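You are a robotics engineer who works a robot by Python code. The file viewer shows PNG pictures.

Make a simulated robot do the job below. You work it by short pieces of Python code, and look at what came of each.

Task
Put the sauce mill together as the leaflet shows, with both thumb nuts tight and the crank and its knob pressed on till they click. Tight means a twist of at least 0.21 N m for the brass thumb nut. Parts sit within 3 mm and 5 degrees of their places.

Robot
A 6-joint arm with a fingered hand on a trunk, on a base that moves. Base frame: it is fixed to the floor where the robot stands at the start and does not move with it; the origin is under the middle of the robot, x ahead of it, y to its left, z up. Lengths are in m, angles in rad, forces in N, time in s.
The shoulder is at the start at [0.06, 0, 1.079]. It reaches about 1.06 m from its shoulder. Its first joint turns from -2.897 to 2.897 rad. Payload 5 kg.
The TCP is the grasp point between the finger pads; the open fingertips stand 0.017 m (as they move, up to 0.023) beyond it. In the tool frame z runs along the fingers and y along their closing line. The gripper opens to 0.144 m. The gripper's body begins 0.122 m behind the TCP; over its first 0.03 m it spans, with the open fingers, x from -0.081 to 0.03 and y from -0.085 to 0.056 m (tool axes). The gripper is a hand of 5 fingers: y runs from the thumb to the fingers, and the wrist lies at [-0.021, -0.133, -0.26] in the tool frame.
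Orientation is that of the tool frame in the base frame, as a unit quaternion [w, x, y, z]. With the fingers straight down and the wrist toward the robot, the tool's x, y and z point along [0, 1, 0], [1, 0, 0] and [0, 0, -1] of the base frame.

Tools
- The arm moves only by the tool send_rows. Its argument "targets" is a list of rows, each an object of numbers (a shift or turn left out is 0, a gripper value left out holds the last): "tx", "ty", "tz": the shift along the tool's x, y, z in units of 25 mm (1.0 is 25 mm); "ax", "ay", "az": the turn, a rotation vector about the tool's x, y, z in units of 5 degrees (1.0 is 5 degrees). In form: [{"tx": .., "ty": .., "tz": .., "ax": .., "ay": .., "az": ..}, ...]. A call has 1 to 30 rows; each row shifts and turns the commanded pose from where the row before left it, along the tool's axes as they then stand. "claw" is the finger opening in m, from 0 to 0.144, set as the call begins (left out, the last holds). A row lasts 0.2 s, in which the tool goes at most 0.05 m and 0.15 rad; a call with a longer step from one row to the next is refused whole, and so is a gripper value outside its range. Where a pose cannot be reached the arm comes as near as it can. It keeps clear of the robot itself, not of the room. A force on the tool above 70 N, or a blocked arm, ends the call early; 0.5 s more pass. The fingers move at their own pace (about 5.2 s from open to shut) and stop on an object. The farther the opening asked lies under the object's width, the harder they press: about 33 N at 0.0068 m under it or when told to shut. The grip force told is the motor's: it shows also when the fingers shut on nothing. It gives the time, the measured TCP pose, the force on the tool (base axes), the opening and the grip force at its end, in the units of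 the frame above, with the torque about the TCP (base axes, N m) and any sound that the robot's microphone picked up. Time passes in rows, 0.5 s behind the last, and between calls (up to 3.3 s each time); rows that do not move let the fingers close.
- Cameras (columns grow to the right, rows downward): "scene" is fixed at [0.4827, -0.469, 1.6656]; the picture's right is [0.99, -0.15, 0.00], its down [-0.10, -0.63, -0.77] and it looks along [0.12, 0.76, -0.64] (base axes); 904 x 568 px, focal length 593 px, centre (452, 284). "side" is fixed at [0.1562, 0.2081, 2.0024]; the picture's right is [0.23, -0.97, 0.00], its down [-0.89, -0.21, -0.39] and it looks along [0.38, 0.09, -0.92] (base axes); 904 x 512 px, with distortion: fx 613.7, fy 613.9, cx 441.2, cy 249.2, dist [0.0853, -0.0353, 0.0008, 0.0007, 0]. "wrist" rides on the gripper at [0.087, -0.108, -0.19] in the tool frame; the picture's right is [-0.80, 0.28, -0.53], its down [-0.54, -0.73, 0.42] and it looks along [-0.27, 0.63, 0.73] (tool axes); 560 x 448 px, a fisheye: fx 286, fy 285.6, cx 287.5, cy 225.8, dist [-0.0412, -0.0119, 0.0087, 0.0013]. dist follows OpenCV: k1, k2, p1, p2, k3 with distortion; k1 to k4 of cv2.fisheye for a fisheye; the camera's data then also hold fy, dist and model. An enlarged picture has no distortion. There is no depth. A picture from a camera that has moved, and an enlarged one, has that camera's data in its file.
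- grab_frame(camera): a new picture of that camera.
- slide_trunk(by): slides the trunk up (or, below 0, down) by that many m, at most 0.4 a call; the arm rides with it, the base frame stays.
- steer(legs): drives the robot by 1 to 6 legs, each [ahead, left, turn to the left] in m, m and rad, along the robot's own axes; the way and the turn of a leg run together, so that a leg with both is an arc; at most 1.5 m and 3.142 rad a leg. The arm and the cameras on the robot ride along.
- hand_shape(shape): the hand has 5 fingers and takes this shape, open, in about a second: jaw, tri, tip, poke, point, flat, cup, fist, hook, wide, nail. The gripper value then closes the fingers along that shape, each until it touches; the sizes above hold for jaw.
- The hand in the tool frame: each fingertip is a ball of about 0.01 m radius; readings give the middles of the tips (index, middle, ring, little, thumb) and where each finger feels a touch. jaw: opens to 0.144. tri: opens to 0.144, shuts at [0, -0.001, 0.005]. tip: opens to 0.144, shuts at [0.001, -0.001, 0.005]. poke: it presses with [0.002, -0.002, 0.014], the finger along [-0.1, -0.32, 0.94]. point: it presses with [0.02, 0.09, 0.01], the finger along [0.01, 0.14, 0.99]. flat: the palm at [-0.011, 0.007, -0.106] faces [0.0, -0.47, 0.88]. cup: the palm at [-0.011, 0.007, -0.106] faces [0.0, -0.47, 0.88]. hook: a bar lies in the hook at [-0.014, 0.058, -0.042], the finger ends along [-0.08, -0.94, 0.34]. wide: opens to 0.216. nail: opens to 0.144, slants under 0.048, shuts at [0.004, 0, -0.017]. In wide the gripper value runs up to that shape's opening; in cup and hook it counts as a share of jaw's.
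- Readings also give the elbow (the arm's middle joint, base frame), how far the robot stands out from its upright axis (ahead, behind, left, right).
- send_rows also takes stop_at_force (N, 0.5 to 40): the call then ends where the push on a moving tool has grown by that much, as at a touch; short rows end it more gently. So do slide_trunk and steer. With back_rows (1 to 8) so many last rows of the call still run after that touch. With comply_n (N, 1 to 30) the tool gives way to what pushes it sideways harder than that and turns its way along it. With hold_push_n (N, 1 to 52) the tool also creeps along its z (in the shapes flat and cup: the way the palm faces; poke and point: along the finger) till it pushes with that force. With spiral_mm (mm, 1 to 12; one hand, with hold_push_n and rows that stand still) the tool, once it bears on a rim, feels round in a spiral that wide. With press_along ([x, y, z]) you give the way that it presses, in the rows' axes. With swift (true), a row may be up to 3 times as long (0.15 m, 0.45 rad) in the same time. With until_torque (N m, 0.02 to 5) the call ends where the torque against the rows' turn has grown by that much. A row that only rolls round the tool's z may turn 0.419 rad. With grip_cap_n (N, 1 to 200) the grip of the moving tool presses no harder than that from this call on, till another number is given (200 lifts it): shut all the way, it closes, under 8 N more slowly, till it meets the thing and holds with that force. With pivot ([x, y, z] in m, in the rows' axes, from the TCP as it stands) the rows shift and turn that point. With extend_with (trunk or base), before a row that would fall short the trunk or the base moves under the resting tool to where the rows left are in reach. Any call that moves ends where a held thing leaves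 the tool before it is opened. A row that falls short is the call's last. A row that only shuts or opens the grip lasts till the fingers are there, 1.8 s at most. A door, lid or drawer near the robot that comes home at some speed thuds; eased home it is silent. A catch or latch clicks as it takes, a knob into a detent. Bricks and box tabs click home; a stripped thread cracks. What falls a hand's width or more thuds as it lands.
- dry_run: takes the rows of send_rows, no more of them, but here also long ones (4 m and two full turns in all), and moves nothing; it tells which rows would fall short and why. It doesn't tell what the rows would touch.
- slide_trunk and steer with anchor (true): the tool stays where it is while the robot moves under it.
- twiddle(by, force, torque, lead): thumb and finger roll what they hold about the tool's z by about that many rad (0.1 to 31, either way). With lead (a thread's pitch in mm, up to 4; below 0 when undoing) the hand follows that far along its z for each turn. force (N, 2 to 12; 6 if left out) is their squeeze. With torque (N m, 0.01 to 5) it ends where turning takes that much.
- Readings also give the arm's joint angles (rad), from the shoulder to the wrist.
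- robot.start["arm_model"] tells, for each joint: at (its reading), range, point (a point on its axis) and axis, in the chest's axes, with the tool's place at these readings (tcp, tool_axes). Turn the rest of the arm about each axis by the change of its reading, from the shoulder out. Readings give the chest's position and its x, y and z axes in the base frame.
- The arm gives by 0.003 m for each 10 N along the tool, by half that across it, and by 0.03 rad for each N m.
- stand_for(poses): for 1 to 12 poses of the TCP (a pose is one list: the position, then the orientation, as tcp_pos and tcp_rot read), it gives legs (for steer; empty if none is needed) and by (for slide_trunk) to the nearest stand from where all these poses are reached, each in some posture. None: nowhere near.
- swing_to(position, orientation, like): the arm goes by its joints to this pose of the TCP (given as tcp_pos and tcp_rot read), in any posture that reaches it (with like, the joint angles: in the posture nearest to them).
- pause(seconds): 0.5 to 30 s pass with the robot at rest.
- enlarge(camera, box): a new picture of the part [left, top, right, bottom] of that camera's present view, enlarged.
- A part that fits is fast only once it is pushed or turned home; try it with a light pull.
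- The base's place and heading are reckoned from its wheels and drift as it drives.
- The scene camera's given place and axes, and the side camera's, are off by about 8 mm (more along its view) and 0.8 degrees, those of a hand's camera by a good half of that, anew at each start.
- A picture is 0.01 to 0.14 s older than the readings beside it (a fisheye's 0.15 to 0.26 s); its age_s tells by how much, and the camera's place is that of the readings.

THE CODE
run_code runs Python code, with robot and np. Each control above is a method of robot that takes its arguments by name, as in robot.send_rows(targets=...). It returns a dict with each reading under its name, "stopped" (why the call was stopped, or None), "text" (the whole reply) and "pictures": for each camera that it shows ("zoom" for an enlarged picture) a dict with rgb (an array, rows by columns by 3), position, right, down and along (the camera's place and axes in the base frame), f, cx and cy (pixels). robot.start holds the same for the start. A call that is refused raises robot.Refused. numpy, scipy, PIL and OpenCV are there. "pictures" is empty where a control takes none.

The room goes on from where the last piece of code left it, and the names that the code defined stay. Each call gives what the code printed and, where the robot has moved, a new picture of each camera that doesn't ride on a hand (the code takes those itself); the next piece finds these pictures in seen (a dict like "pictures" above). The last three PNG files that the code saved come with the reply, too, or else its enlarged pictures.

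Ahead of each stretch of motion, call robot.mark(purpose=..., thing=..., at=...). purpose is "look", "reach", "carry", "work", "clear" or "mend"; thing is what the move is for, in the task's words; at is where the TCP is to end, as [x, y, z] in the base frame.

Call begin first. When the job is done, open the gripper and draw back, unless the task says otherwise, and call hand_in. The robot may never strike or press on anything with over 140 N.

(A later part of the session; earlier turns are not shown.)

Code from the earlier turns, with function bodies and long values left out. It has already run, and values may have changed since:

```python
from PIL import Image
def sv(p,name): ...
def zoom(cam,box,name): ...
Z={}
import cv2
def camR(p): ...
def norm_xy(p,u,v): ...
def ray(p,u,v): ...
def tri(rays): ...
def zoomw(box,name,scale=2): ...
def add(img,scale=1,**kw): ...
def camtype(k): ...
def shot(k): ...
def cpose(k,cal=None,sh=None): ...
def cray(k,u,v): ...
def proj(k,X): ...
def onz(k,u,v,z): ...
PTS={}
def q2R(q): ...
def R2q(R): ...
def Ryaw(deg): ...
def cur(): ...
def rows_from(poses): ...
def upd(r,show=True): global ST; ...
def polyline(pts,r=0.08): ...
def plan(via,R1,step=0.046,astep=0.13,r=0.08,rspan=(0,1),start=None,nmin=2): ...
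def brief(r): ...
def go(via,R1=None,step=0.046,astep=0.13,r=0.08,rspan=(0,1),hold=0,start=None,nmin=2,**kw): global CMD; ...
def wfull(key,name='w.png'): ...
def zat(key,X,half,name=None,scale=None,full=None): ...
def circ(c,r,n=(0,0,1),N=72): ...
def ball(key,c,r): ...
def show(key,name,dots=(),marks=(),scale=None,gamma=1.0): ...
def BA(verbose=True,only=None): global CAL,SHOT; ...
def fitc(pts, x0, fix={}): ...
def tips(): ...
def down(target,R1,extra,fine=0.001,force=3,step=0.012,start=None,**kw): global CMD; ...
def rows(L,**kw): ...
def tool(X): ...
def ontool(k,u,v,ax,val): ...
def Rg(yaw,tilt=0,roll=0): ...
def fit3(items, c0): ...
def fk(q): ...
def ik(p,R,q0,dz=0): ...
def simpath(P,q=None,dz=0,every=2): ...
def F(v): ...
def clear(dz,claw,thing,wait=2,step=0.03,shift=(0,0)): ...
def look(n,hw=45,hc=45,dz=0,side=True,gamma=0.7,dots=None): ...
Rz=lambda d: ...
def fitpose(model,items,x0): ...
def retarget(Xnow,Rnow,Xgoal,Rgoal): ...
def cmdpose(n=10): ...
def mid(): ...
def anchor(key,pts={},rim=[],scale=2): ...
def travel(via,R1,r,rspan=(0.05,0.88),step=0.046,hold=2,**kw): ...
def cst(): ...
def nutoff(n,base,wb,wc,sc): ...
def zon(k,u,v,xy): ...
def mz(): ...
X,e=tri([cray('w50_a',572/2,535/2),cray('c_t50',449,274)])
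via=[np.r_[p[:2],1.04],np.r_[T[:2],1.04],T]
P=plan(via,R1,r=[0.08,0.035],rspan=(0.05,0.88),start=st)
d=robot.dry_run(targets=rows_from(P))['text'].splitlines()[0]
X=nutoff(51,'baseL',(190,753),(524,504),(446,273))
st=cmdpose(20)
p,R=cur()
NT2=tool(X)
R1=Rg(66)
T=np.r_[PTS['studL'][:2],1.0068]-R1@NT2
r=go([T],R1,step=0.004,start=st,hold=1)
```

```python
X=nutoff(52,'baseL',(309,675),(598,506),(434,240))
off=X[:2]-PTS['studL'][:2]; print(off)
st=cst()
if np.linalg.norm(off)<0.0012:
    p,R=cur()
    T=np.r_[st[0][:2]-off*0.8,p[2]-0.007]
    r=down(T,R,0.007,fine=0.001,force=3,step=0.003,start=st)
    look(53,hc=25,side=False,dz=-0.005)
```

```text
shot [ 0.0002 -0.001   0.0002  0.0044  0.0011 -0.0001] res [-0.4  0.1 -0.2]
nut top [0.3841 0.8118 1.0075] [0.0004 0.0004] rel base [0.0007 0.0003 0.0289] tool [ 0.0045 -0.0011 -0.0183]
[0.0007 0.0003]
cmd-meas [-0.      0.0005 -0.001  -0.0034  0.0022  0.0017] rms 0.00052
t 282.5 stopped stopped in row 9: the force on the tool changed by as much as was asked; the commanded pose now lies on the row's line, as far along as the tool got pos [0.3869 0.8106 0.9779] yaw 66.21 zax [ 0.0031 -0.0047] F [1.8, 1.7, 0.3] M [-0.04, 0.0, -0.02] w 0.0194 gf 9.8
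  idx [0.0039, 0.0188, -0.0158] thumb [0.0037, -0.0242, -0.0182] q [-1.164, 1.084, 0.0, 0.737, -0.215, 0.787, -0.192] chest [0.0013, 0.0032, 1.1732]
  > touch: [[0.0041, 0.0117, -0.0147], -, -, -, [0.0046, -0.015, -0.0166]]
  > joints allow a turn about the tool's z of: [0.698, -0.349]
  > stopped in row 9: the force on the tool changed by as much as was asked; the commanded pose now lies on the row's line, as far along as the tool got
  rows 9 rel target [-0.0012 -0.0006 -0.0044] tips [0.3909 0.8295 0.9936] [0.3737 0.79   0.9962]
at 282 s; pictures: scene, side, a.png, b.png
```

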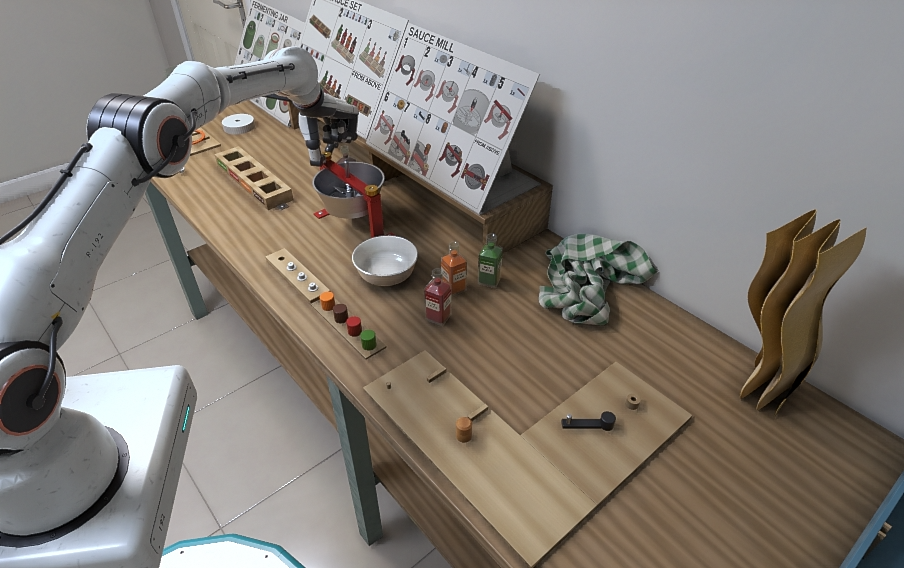

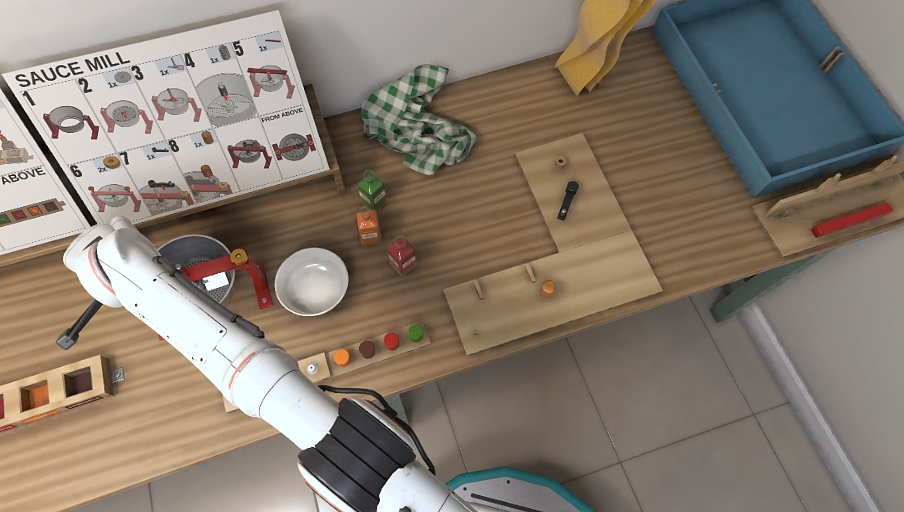

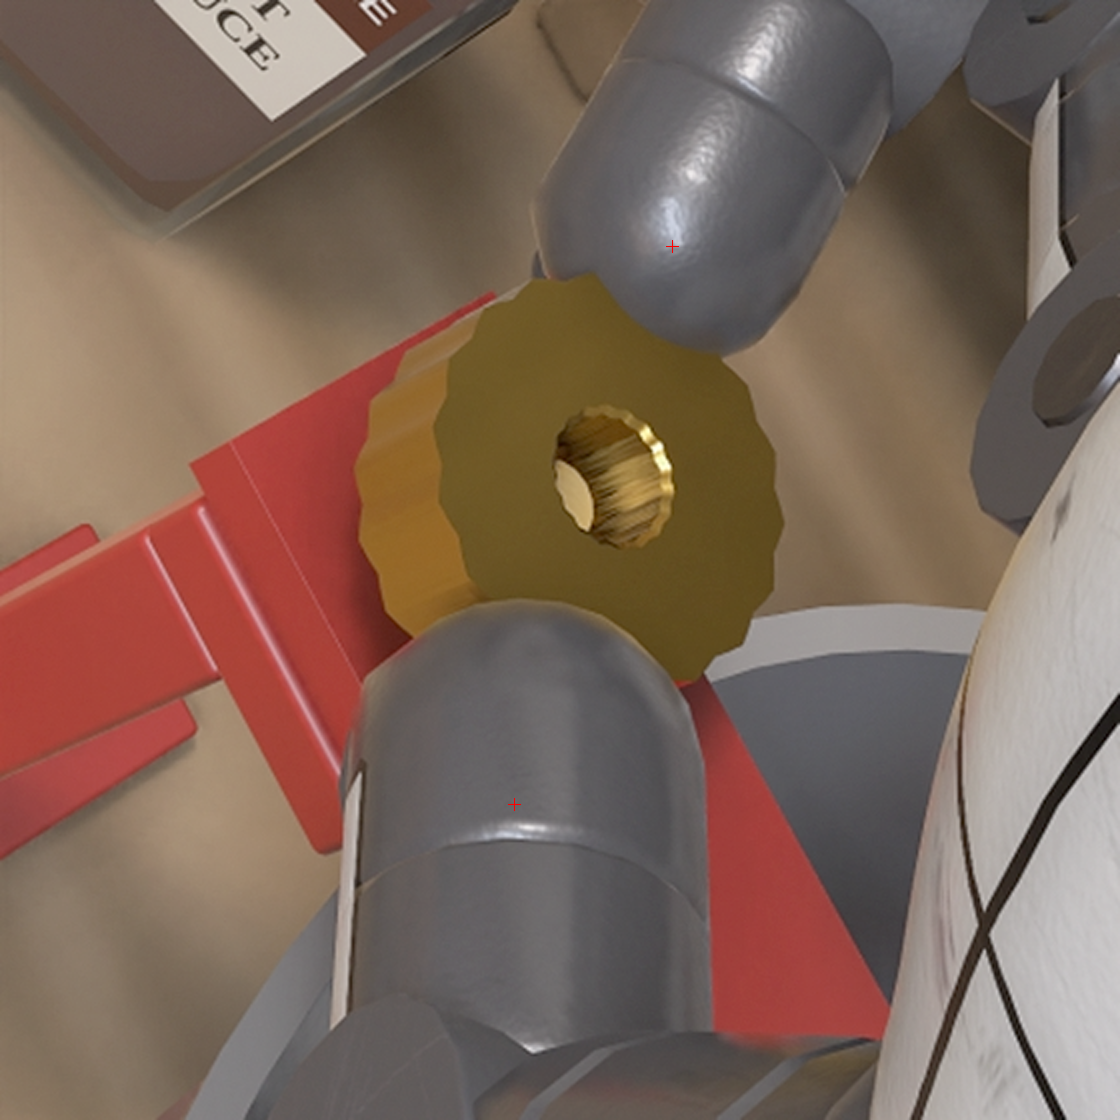

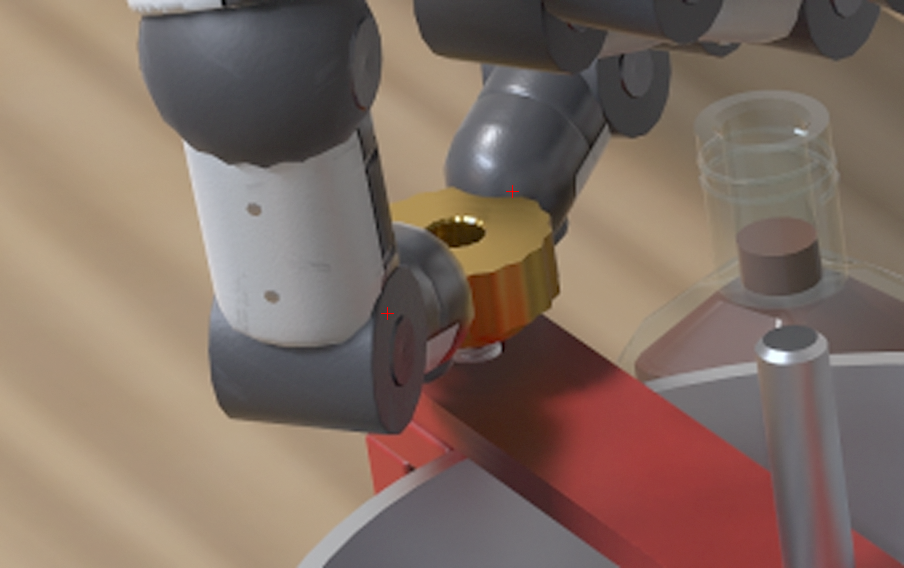

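```python
print(zon('c_t53',455,232,PTS['studL'][:2]))
robot.mark(purpose='work',thing='thumb nut',at=F(cur()[0]-[0,0,0.005]))
r=upd(robot.twiddle(by=14,force=8,lead=1.8),False); brief(r)
look(54,hc=25,side=False,dz=-0.005)
```

```text
(np.float64(0.9971), np.float64(0.0002))
t 324.3 stopped None pos [0.3879 0.8103 0.973 ] yaw 66.21 zax [ 0.0031 -0.0047] F [0.4, 0.1, 0.4] M [0.01, 0.02, -0.05] w 0.027 gf 0.0
  idx [0.0094, 0.0232, -0.015] thumb [-0.0026, -0.0282, -0.0179] q [-1.164, 1.087, 0.0, 0.742, -0.211, 0.775, -0.188] chest [0.0011, 0.003, 1.1733]
  > fingers rolled: 13.98
  > strokes: 21
at 324 s; pictures: scene, side, a.png, b.png
```

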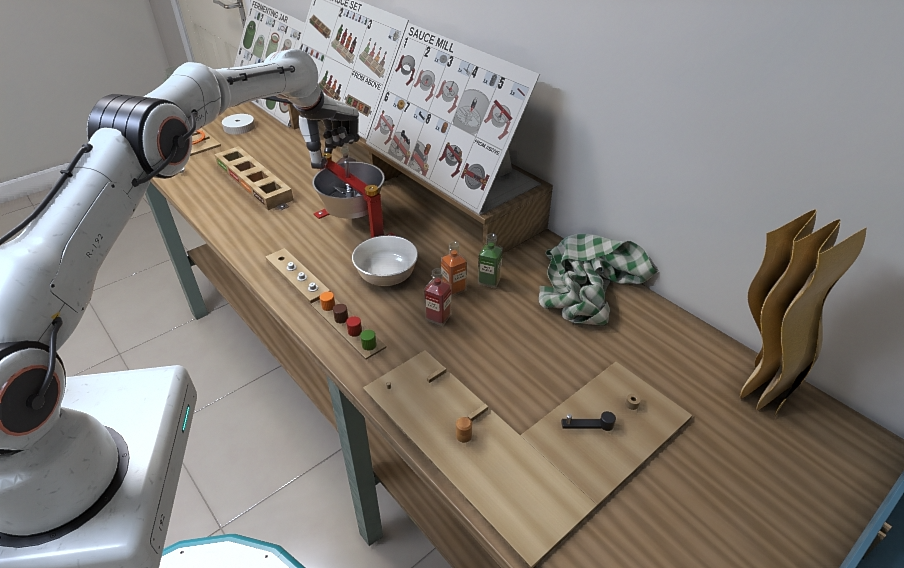

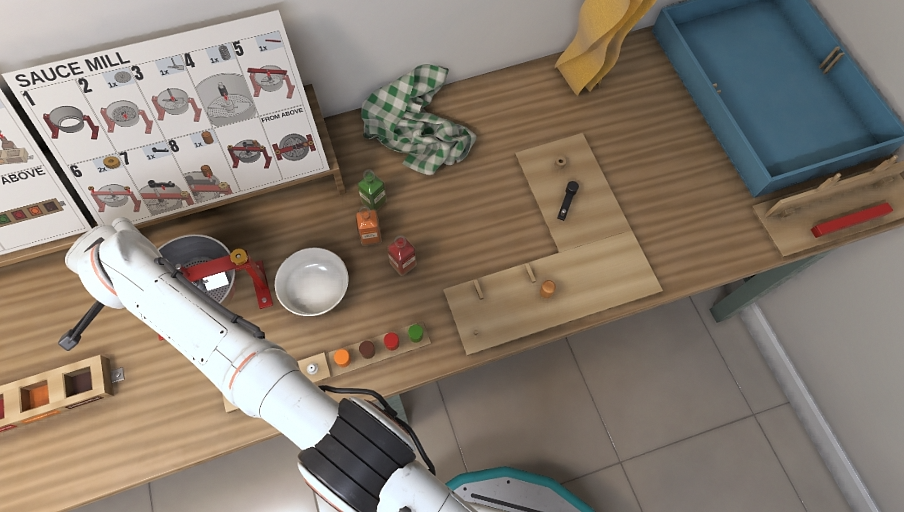

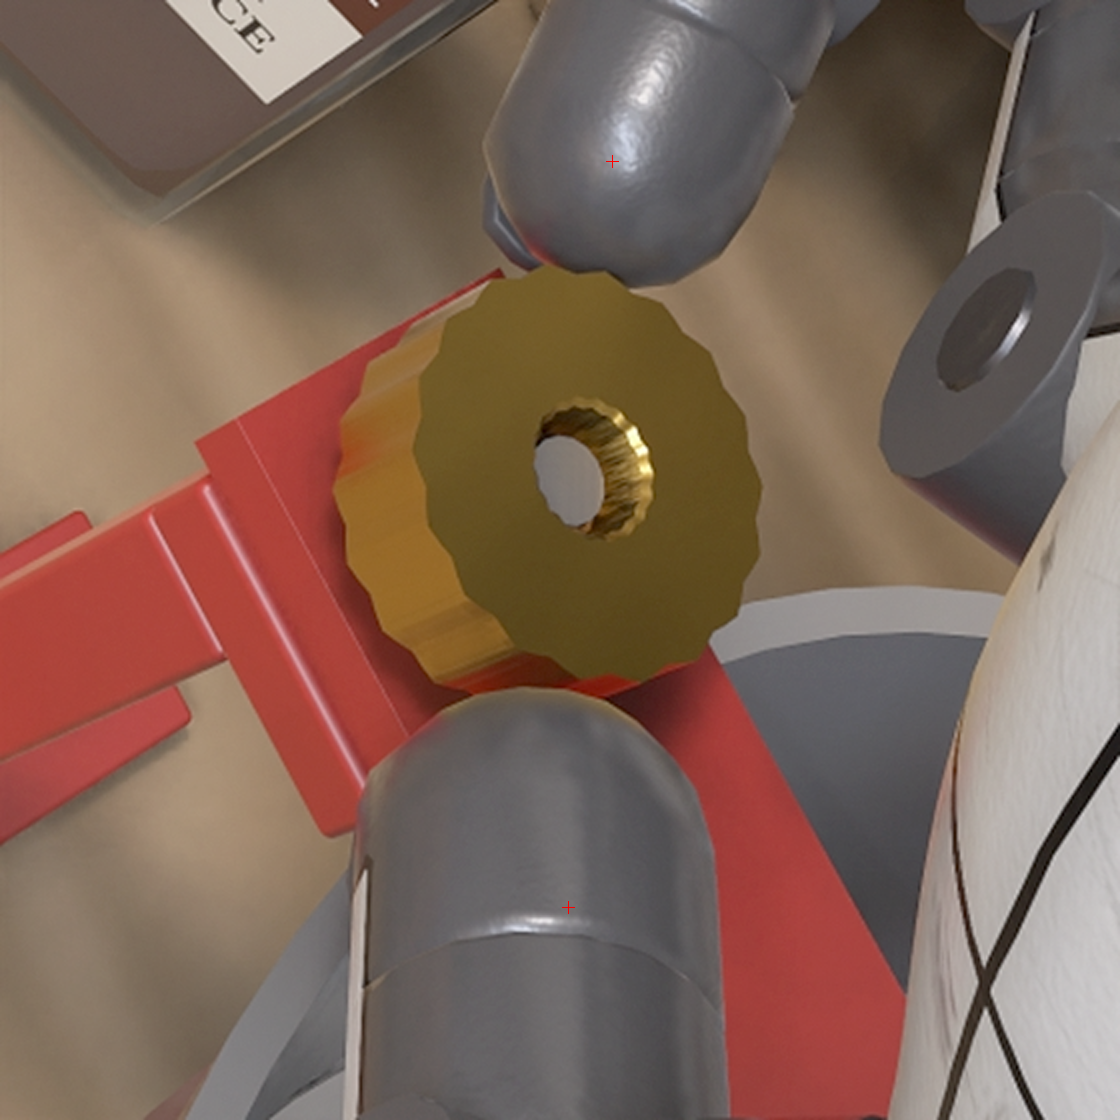

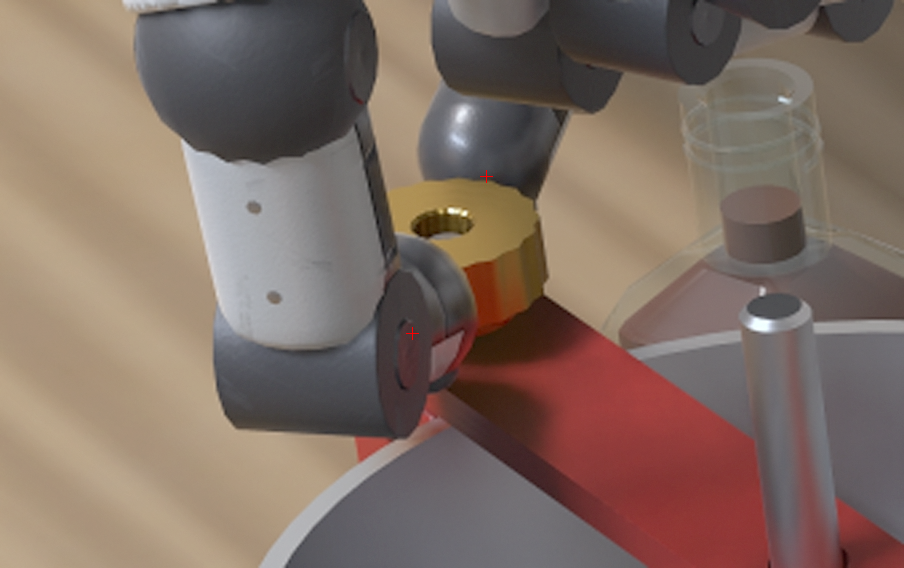

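```python
z=zon('c_t54',442,223,PTS['studL'][:2])[0]; left=(z-0.9929)/0.00125*2*np.pi; print(z,left)
r=upd(robot.twiddle(by=float(min(14,left+2.0)),force=10,lead=0.3),False); brief(r)
look(55,hc=25,side=False,dz=-0.005)
```

```text
0.9934 2.513274122871558
t 343.2 stopped None pos [0.3879 0.8106 0.9727] yaw 66.21 zax [ 0.0031 -0.0047] F [-0.6, -0.3, 0.9] M [-0.02, 0.0, 0.0] w 0.0265 gf 0.1
  idx [0.0094, 0.0232, -0.015] thumb [-0.0049, -0.0269, -0.0178] q [-1.164, 1.089, 0.0, 0.74, -0.213, 0.777, -0.19] chest [0.0011, 0.003, 1.1733]
  > mean force: [0.35, -0.7, 0.01]
  > fingers rolled: 4.503
  > strokes: 8
at 343 s; pictures: scene, side, a.png, b.png
```

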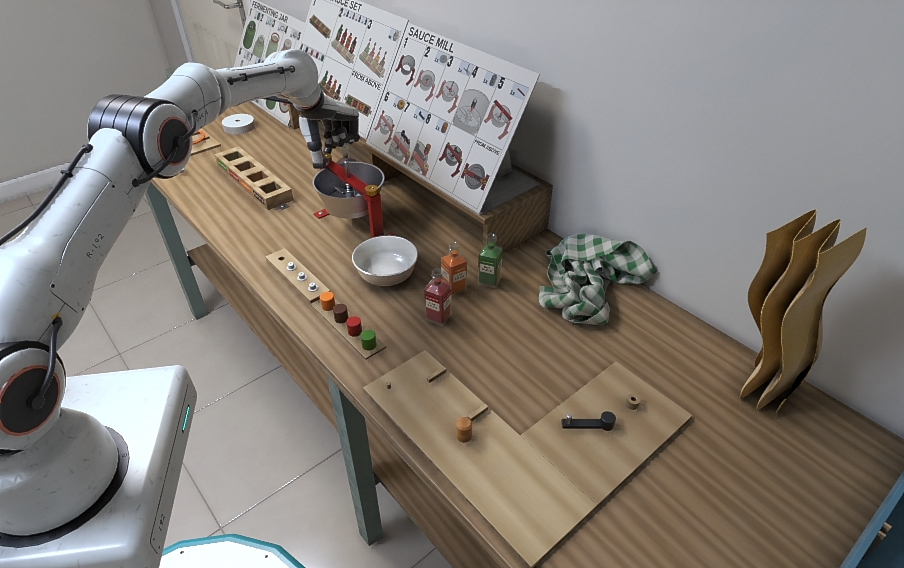

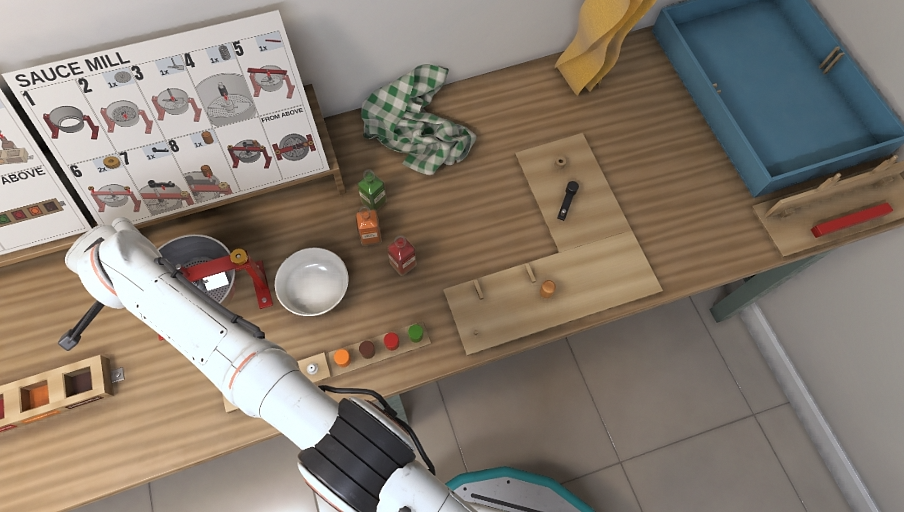

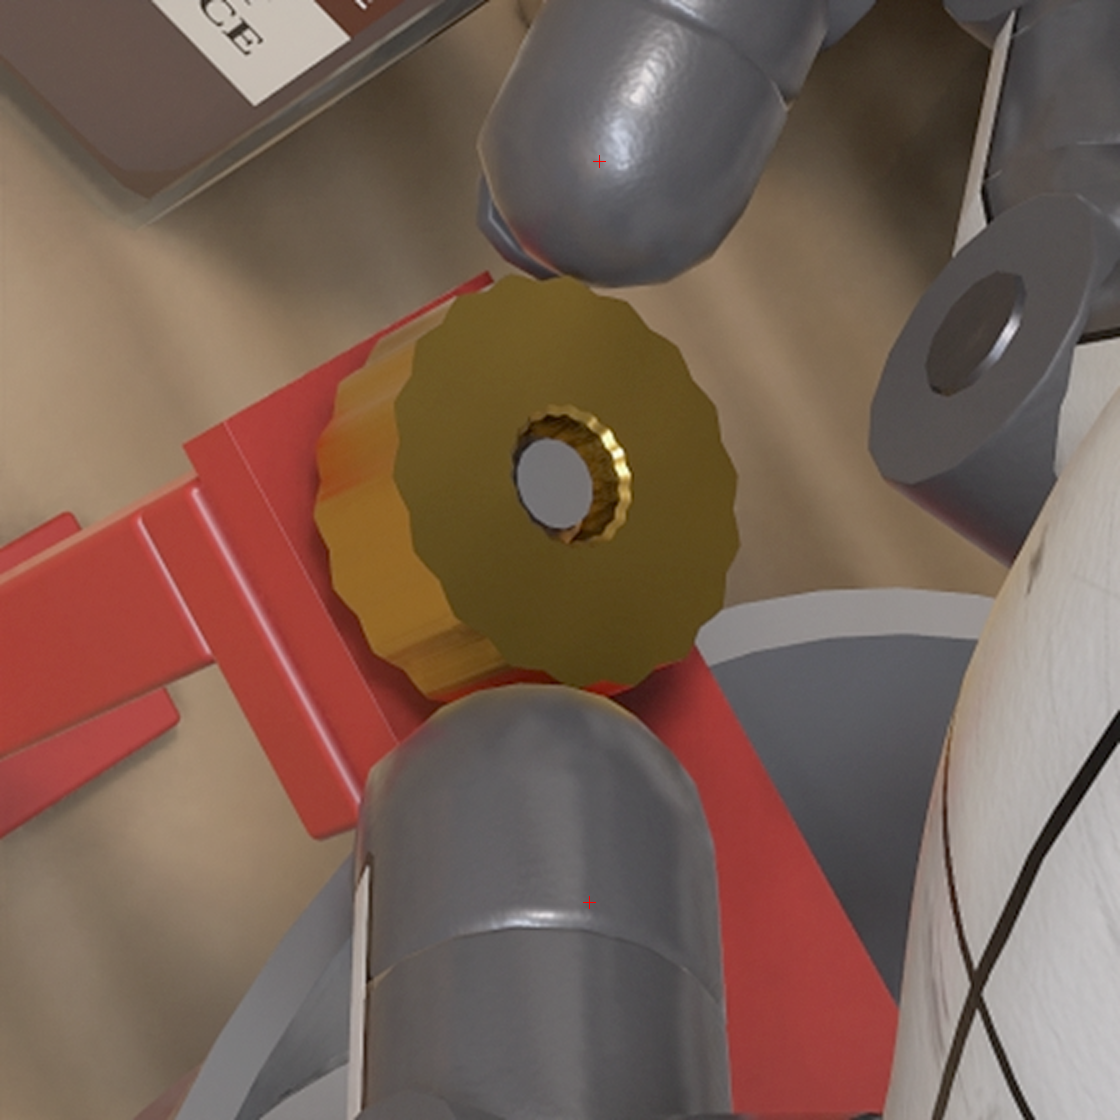

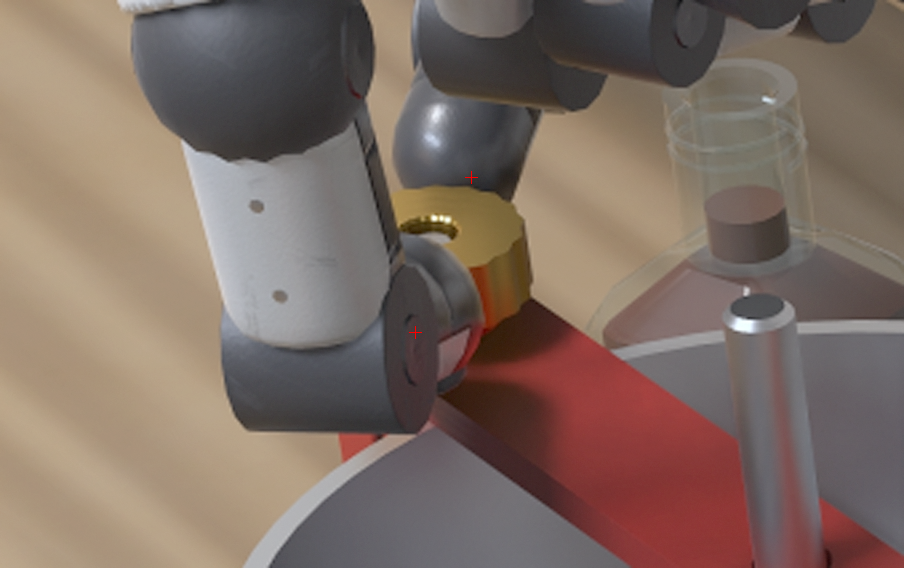

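```python
print(zon('c_t55',427,230,PTS['studL'][:2]))
AXL=np.array([0.3830,0.8112]); PV=[0.0036,-0.0015,-0.016]
R1=Rg(76); T=np.r_[AXL,0.9728]-R1@np.array([PV[0],PV[1],0])
robot.mark(purpose='work',thing='thumb nut',at=F(T))
r=go([T],R1,astep=0.07,start=cmdpose(16),hold=1,claw=0.032)
r=rows([{'tx':0.}]*4,claw=0.0,grip_cap_n=28)
look(56,hw=30,hc=20,side=False,dz=-0.002)
```

```text
(np.float64(0.9923), np.float64(0.0003))
cmd-meas [ 0.0001  0.0007  0.001  -0.0009  0.0039  0.0003] rms 0.00039
t 344.6 stopped None pos [0.3873 0.8116 0.972 ] yaw 75.75 zax [ 0.006  -0.0007] F [0.0, -0.7, 0.0] M [0.01, -0.01, 0.07] w 0.0314 gf 0.0
  idx [0.003, 0.026, -0.016] thumb [0.0031, -0.0272, -0.0177] q [-1.136, 1.119, 0.0, 0.691, -0.042, 0.812, -0.494] chest [0.0012, 0.003, 1.1733]
  > joints allow a turn about the tool's z of: [0.873, -0.175]
  rows 5 err [ 0.0004 -0.0002 -0.0008]
t 346.5 stopped None pos [0.3881 0.8117 0.9713] yaw 75.64 zax [ 0.004  -0.0005] F [1.5, -2.3, 0.1] M [0.02, -0.04, -0.02] w 0.0197 gf 28.2
  idx [0.0064, 0.0181, -0.0157] thumb [0.0019, -0.0229, -0.0187] q [-1.136, 1.117, 0.0, 0.695, -0.04, 0.808, -0.492] chest [0.0013, 0.0029, 1.1733]
  > mean force: [0.14, -1.03, 0.01]
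  > touch: [[0.0063, 0.0121, -0.0162], -, -, -, [0.0032, -0.0152, -0.0178]]
  > joints allow a turn about the tool's z of: [0.873, -0.175]
at 346 s; pictures: scene, side, a.png, b.png
```

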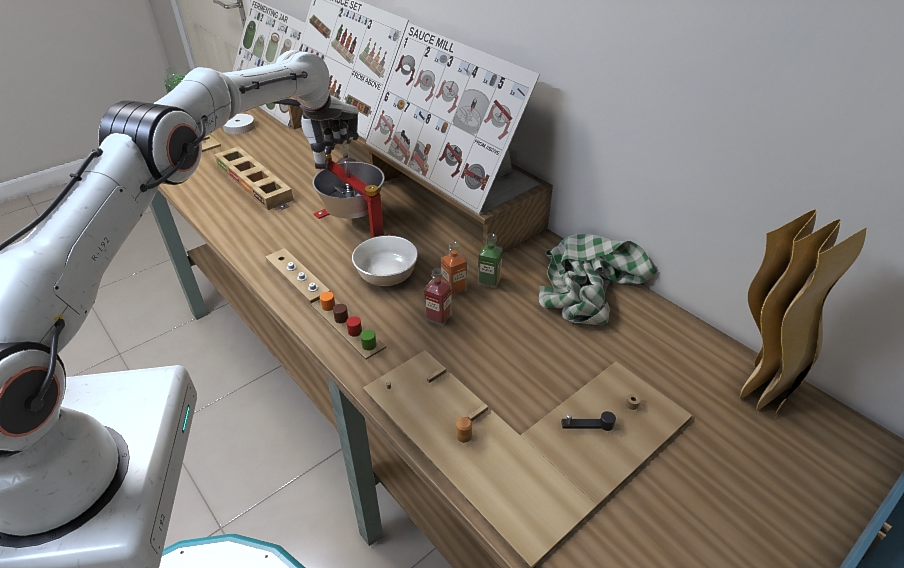

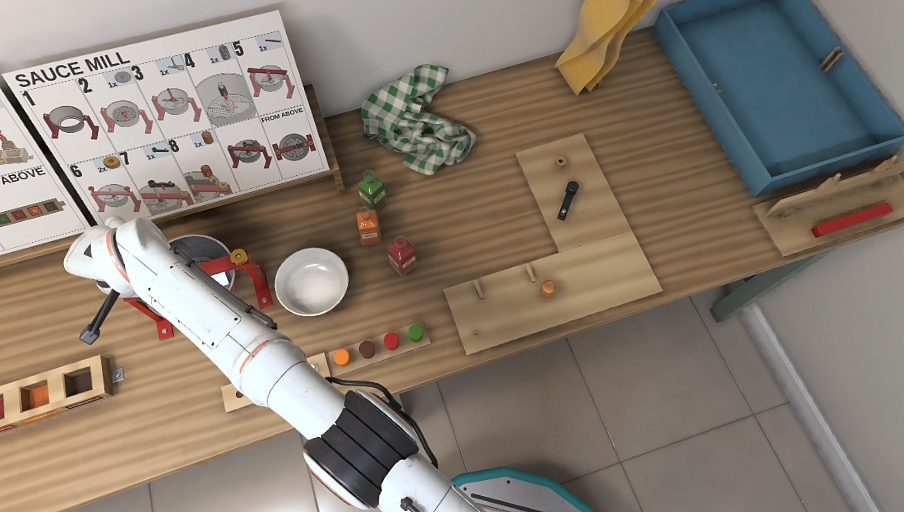

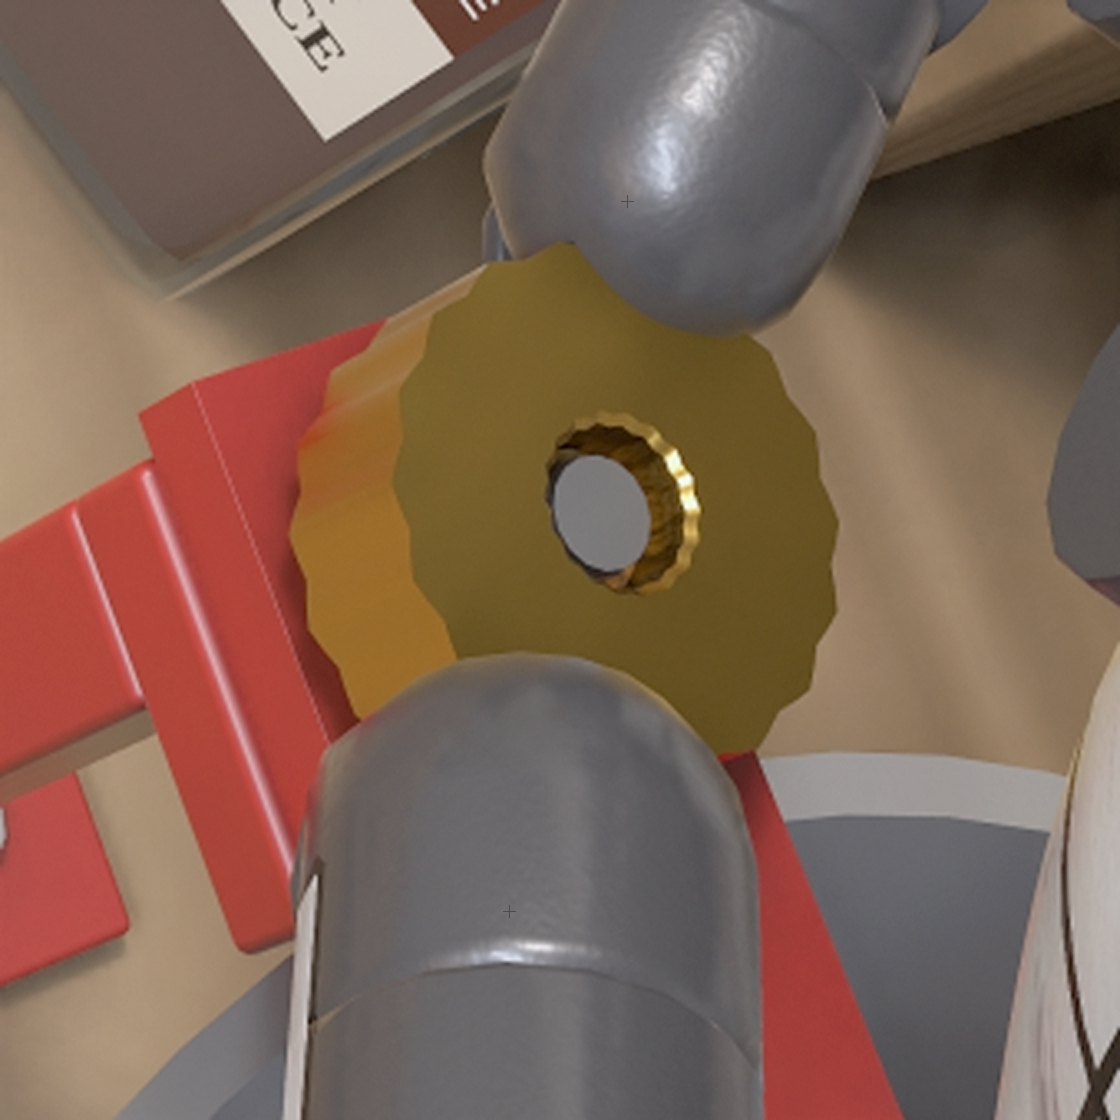

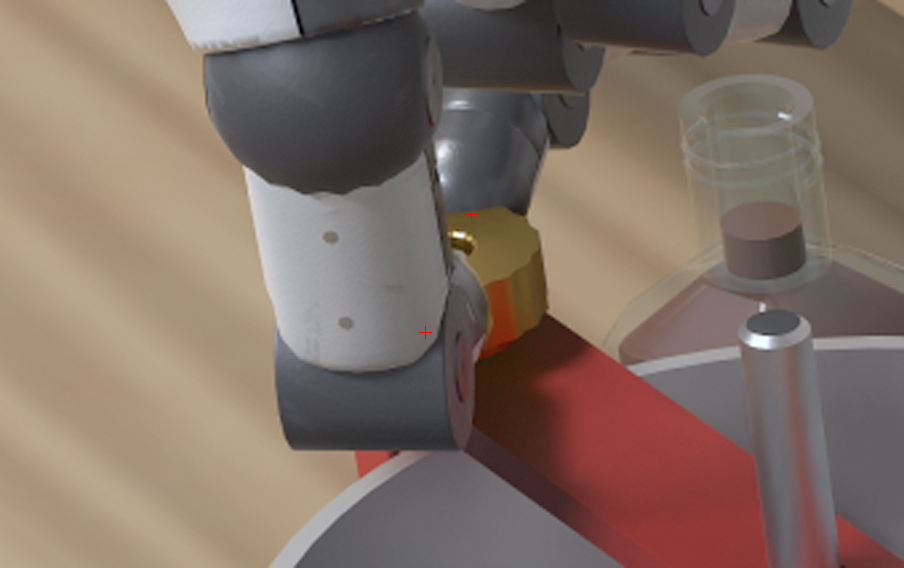

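```python
PV=[0.0042,-0.0015,-0.017]
zat('c_m0',np.r_[AXL,0.988],18)
r=rows([{'az':0.26}]*30,pivot=PV,until_torque=0.3)
print('Mz about nut',mz())
look(57,hw=30,hc=20,side=False,dz=-0.002)
zat('c_m1',np.r_[AXL,0.988],18)
im=np.hstack([Z[k]['rgb'][180:400,360:600] for k in('c_m0','c_m1')]); im=(255*(im/255.)**0.6).astype(np.uint8)
Image.fromarray(cv2.resize(im,None,fx=3,fy=3,interpolation=cv2.INTER_CUBIC)).save('c.png')
```

```text
t 353.6 stopped None pos [0.3863 0.809  0.972 ] yaw 37.28 zax [-0.0009  0.0027] F [2.1, -3.2, 0.2] M [0.04, 0.02, 0.24] w 0.0187 gf 28.0
  idx [0.0064, 0.0181, -0.0157] thumb [0.0041, -0.0231, -0.0168] q [-1.251, 1.129, 0.0, 0.672, -0.73, 0.977, 0.567] chest [0.0012, 0.0027, 1.1733]
  > touch: [[0.0059, 0.0124, -0.0165], -, -, -, [0.0035, -0.0147, -0.0172]]
  > joints allow a turn about the tool's z of: [0.175, -0.873]
Mz about nut 0.23310343087782037
at 354 s; pictures: scene, side, a.png, b.png, c.png
```

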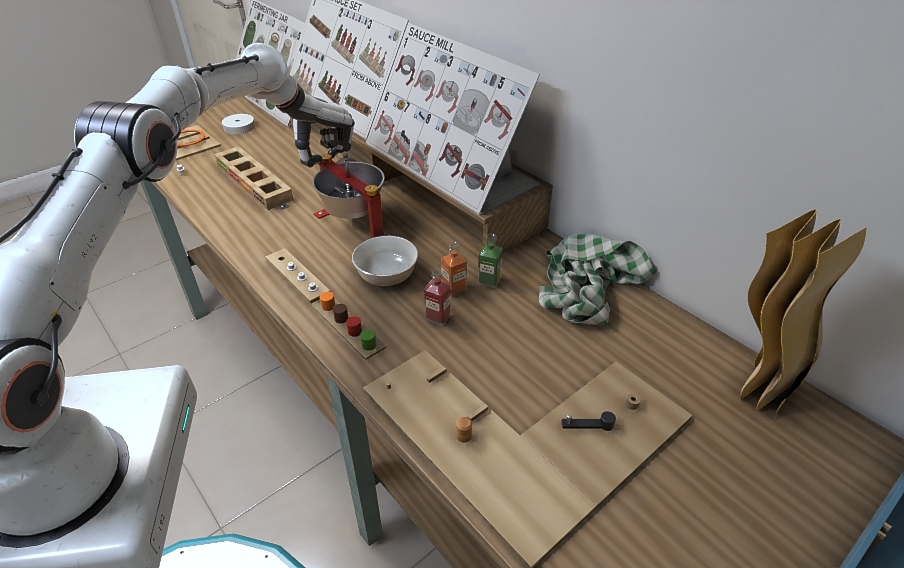

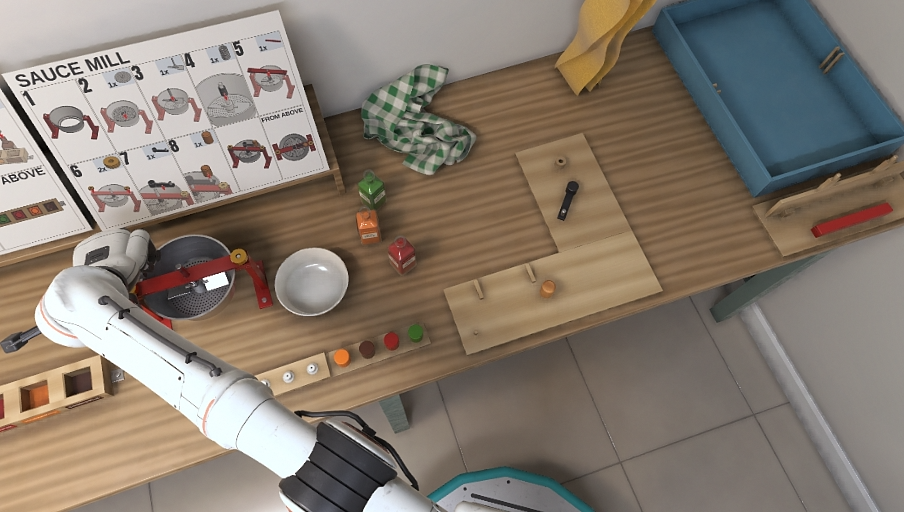

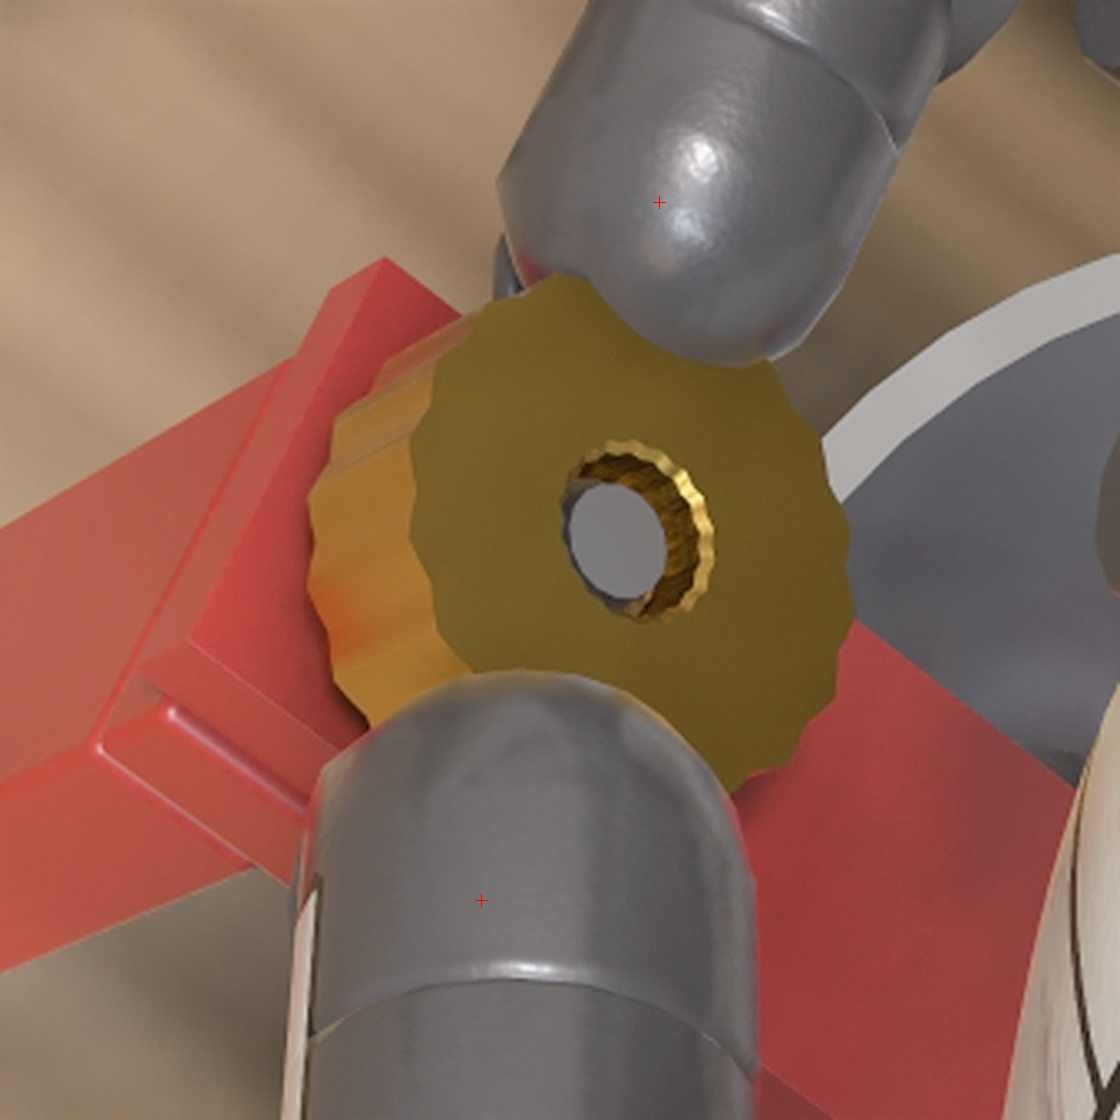

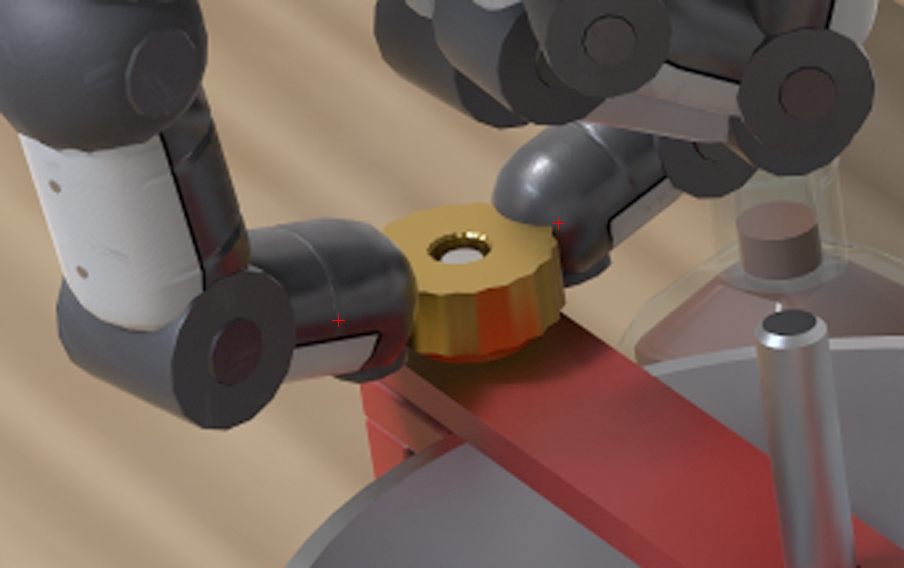

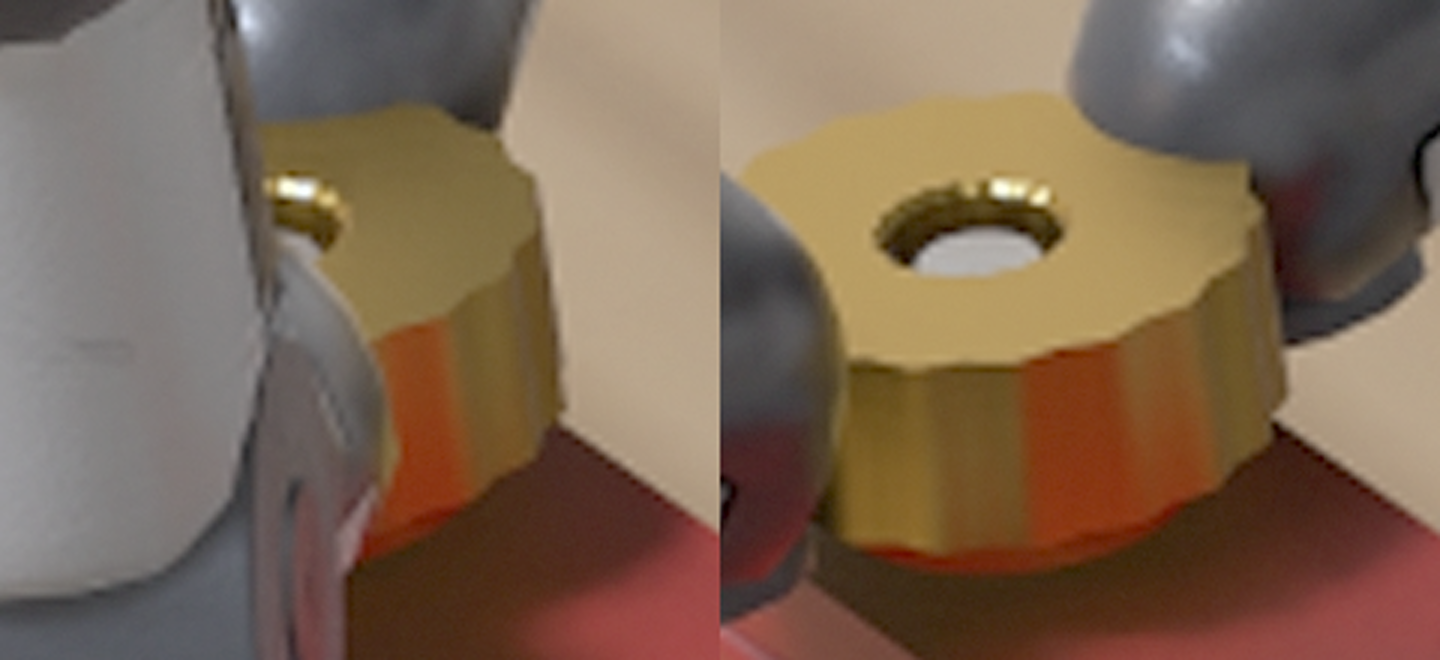

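```python
L=[{'az':0.2}]*10
print(robot.dry_run(targets=L).get('text').splitlines()[0])
r=rows(L,pivot=PV,until_torque=0.1,grip_cap_n=34)
print('Mz about nut',mz())
look(58,hw=30,hc=20,side=False,dz=-0.002)
zat('c_m2',np.r_[AXL,0.988],18)
im=np.hstack([Z[k]['rgb'][180:400,360:600] for k in('c_m1','c_m2')]); im=(255*(im/255.)**0.6).astype(np.uint8)
Image.fromarray(cv2.resize(im,None,fx=3,fy=3,interpolation=cv2.INTER_CUBIC)).save('c.png')
```

```text
every row is in reach
t 356.5 stopped stopped in row 7: the torque grew by the amount asked; the commanded pose is now the measured one pos [0.3864 0.8084 0.9714] yaw 32.26 zax [-0.0016  0.0054] F [2.9, -2.8, -0.5] M [0.04, 0.02, 0.3] w 0.02 gf 32.8
  idx [0.0041, 0.0177, -0.0161] thumb [0.0041, -0.0231, -0.0168] q [-1.265, 1.162, 0.0, 0.611, -0.798, 1.061, 0.644] chest [0.0012, 0.0029, 1.1733]
  > touch: [[0.0038, 0.0126, -0.0154], -, -, -, [0.0041, -0.0143, -0.0181]]
  > joints allow a turn about the tool's z of: [0.175, -1.047]
  > stopped in row 7: the torque grew by the amount asked; the commanded pose is now the measured one
Mz about nut 0.2979567385849323
at 357 s; pictures: scene, side, a.png, b.png, c.png
```

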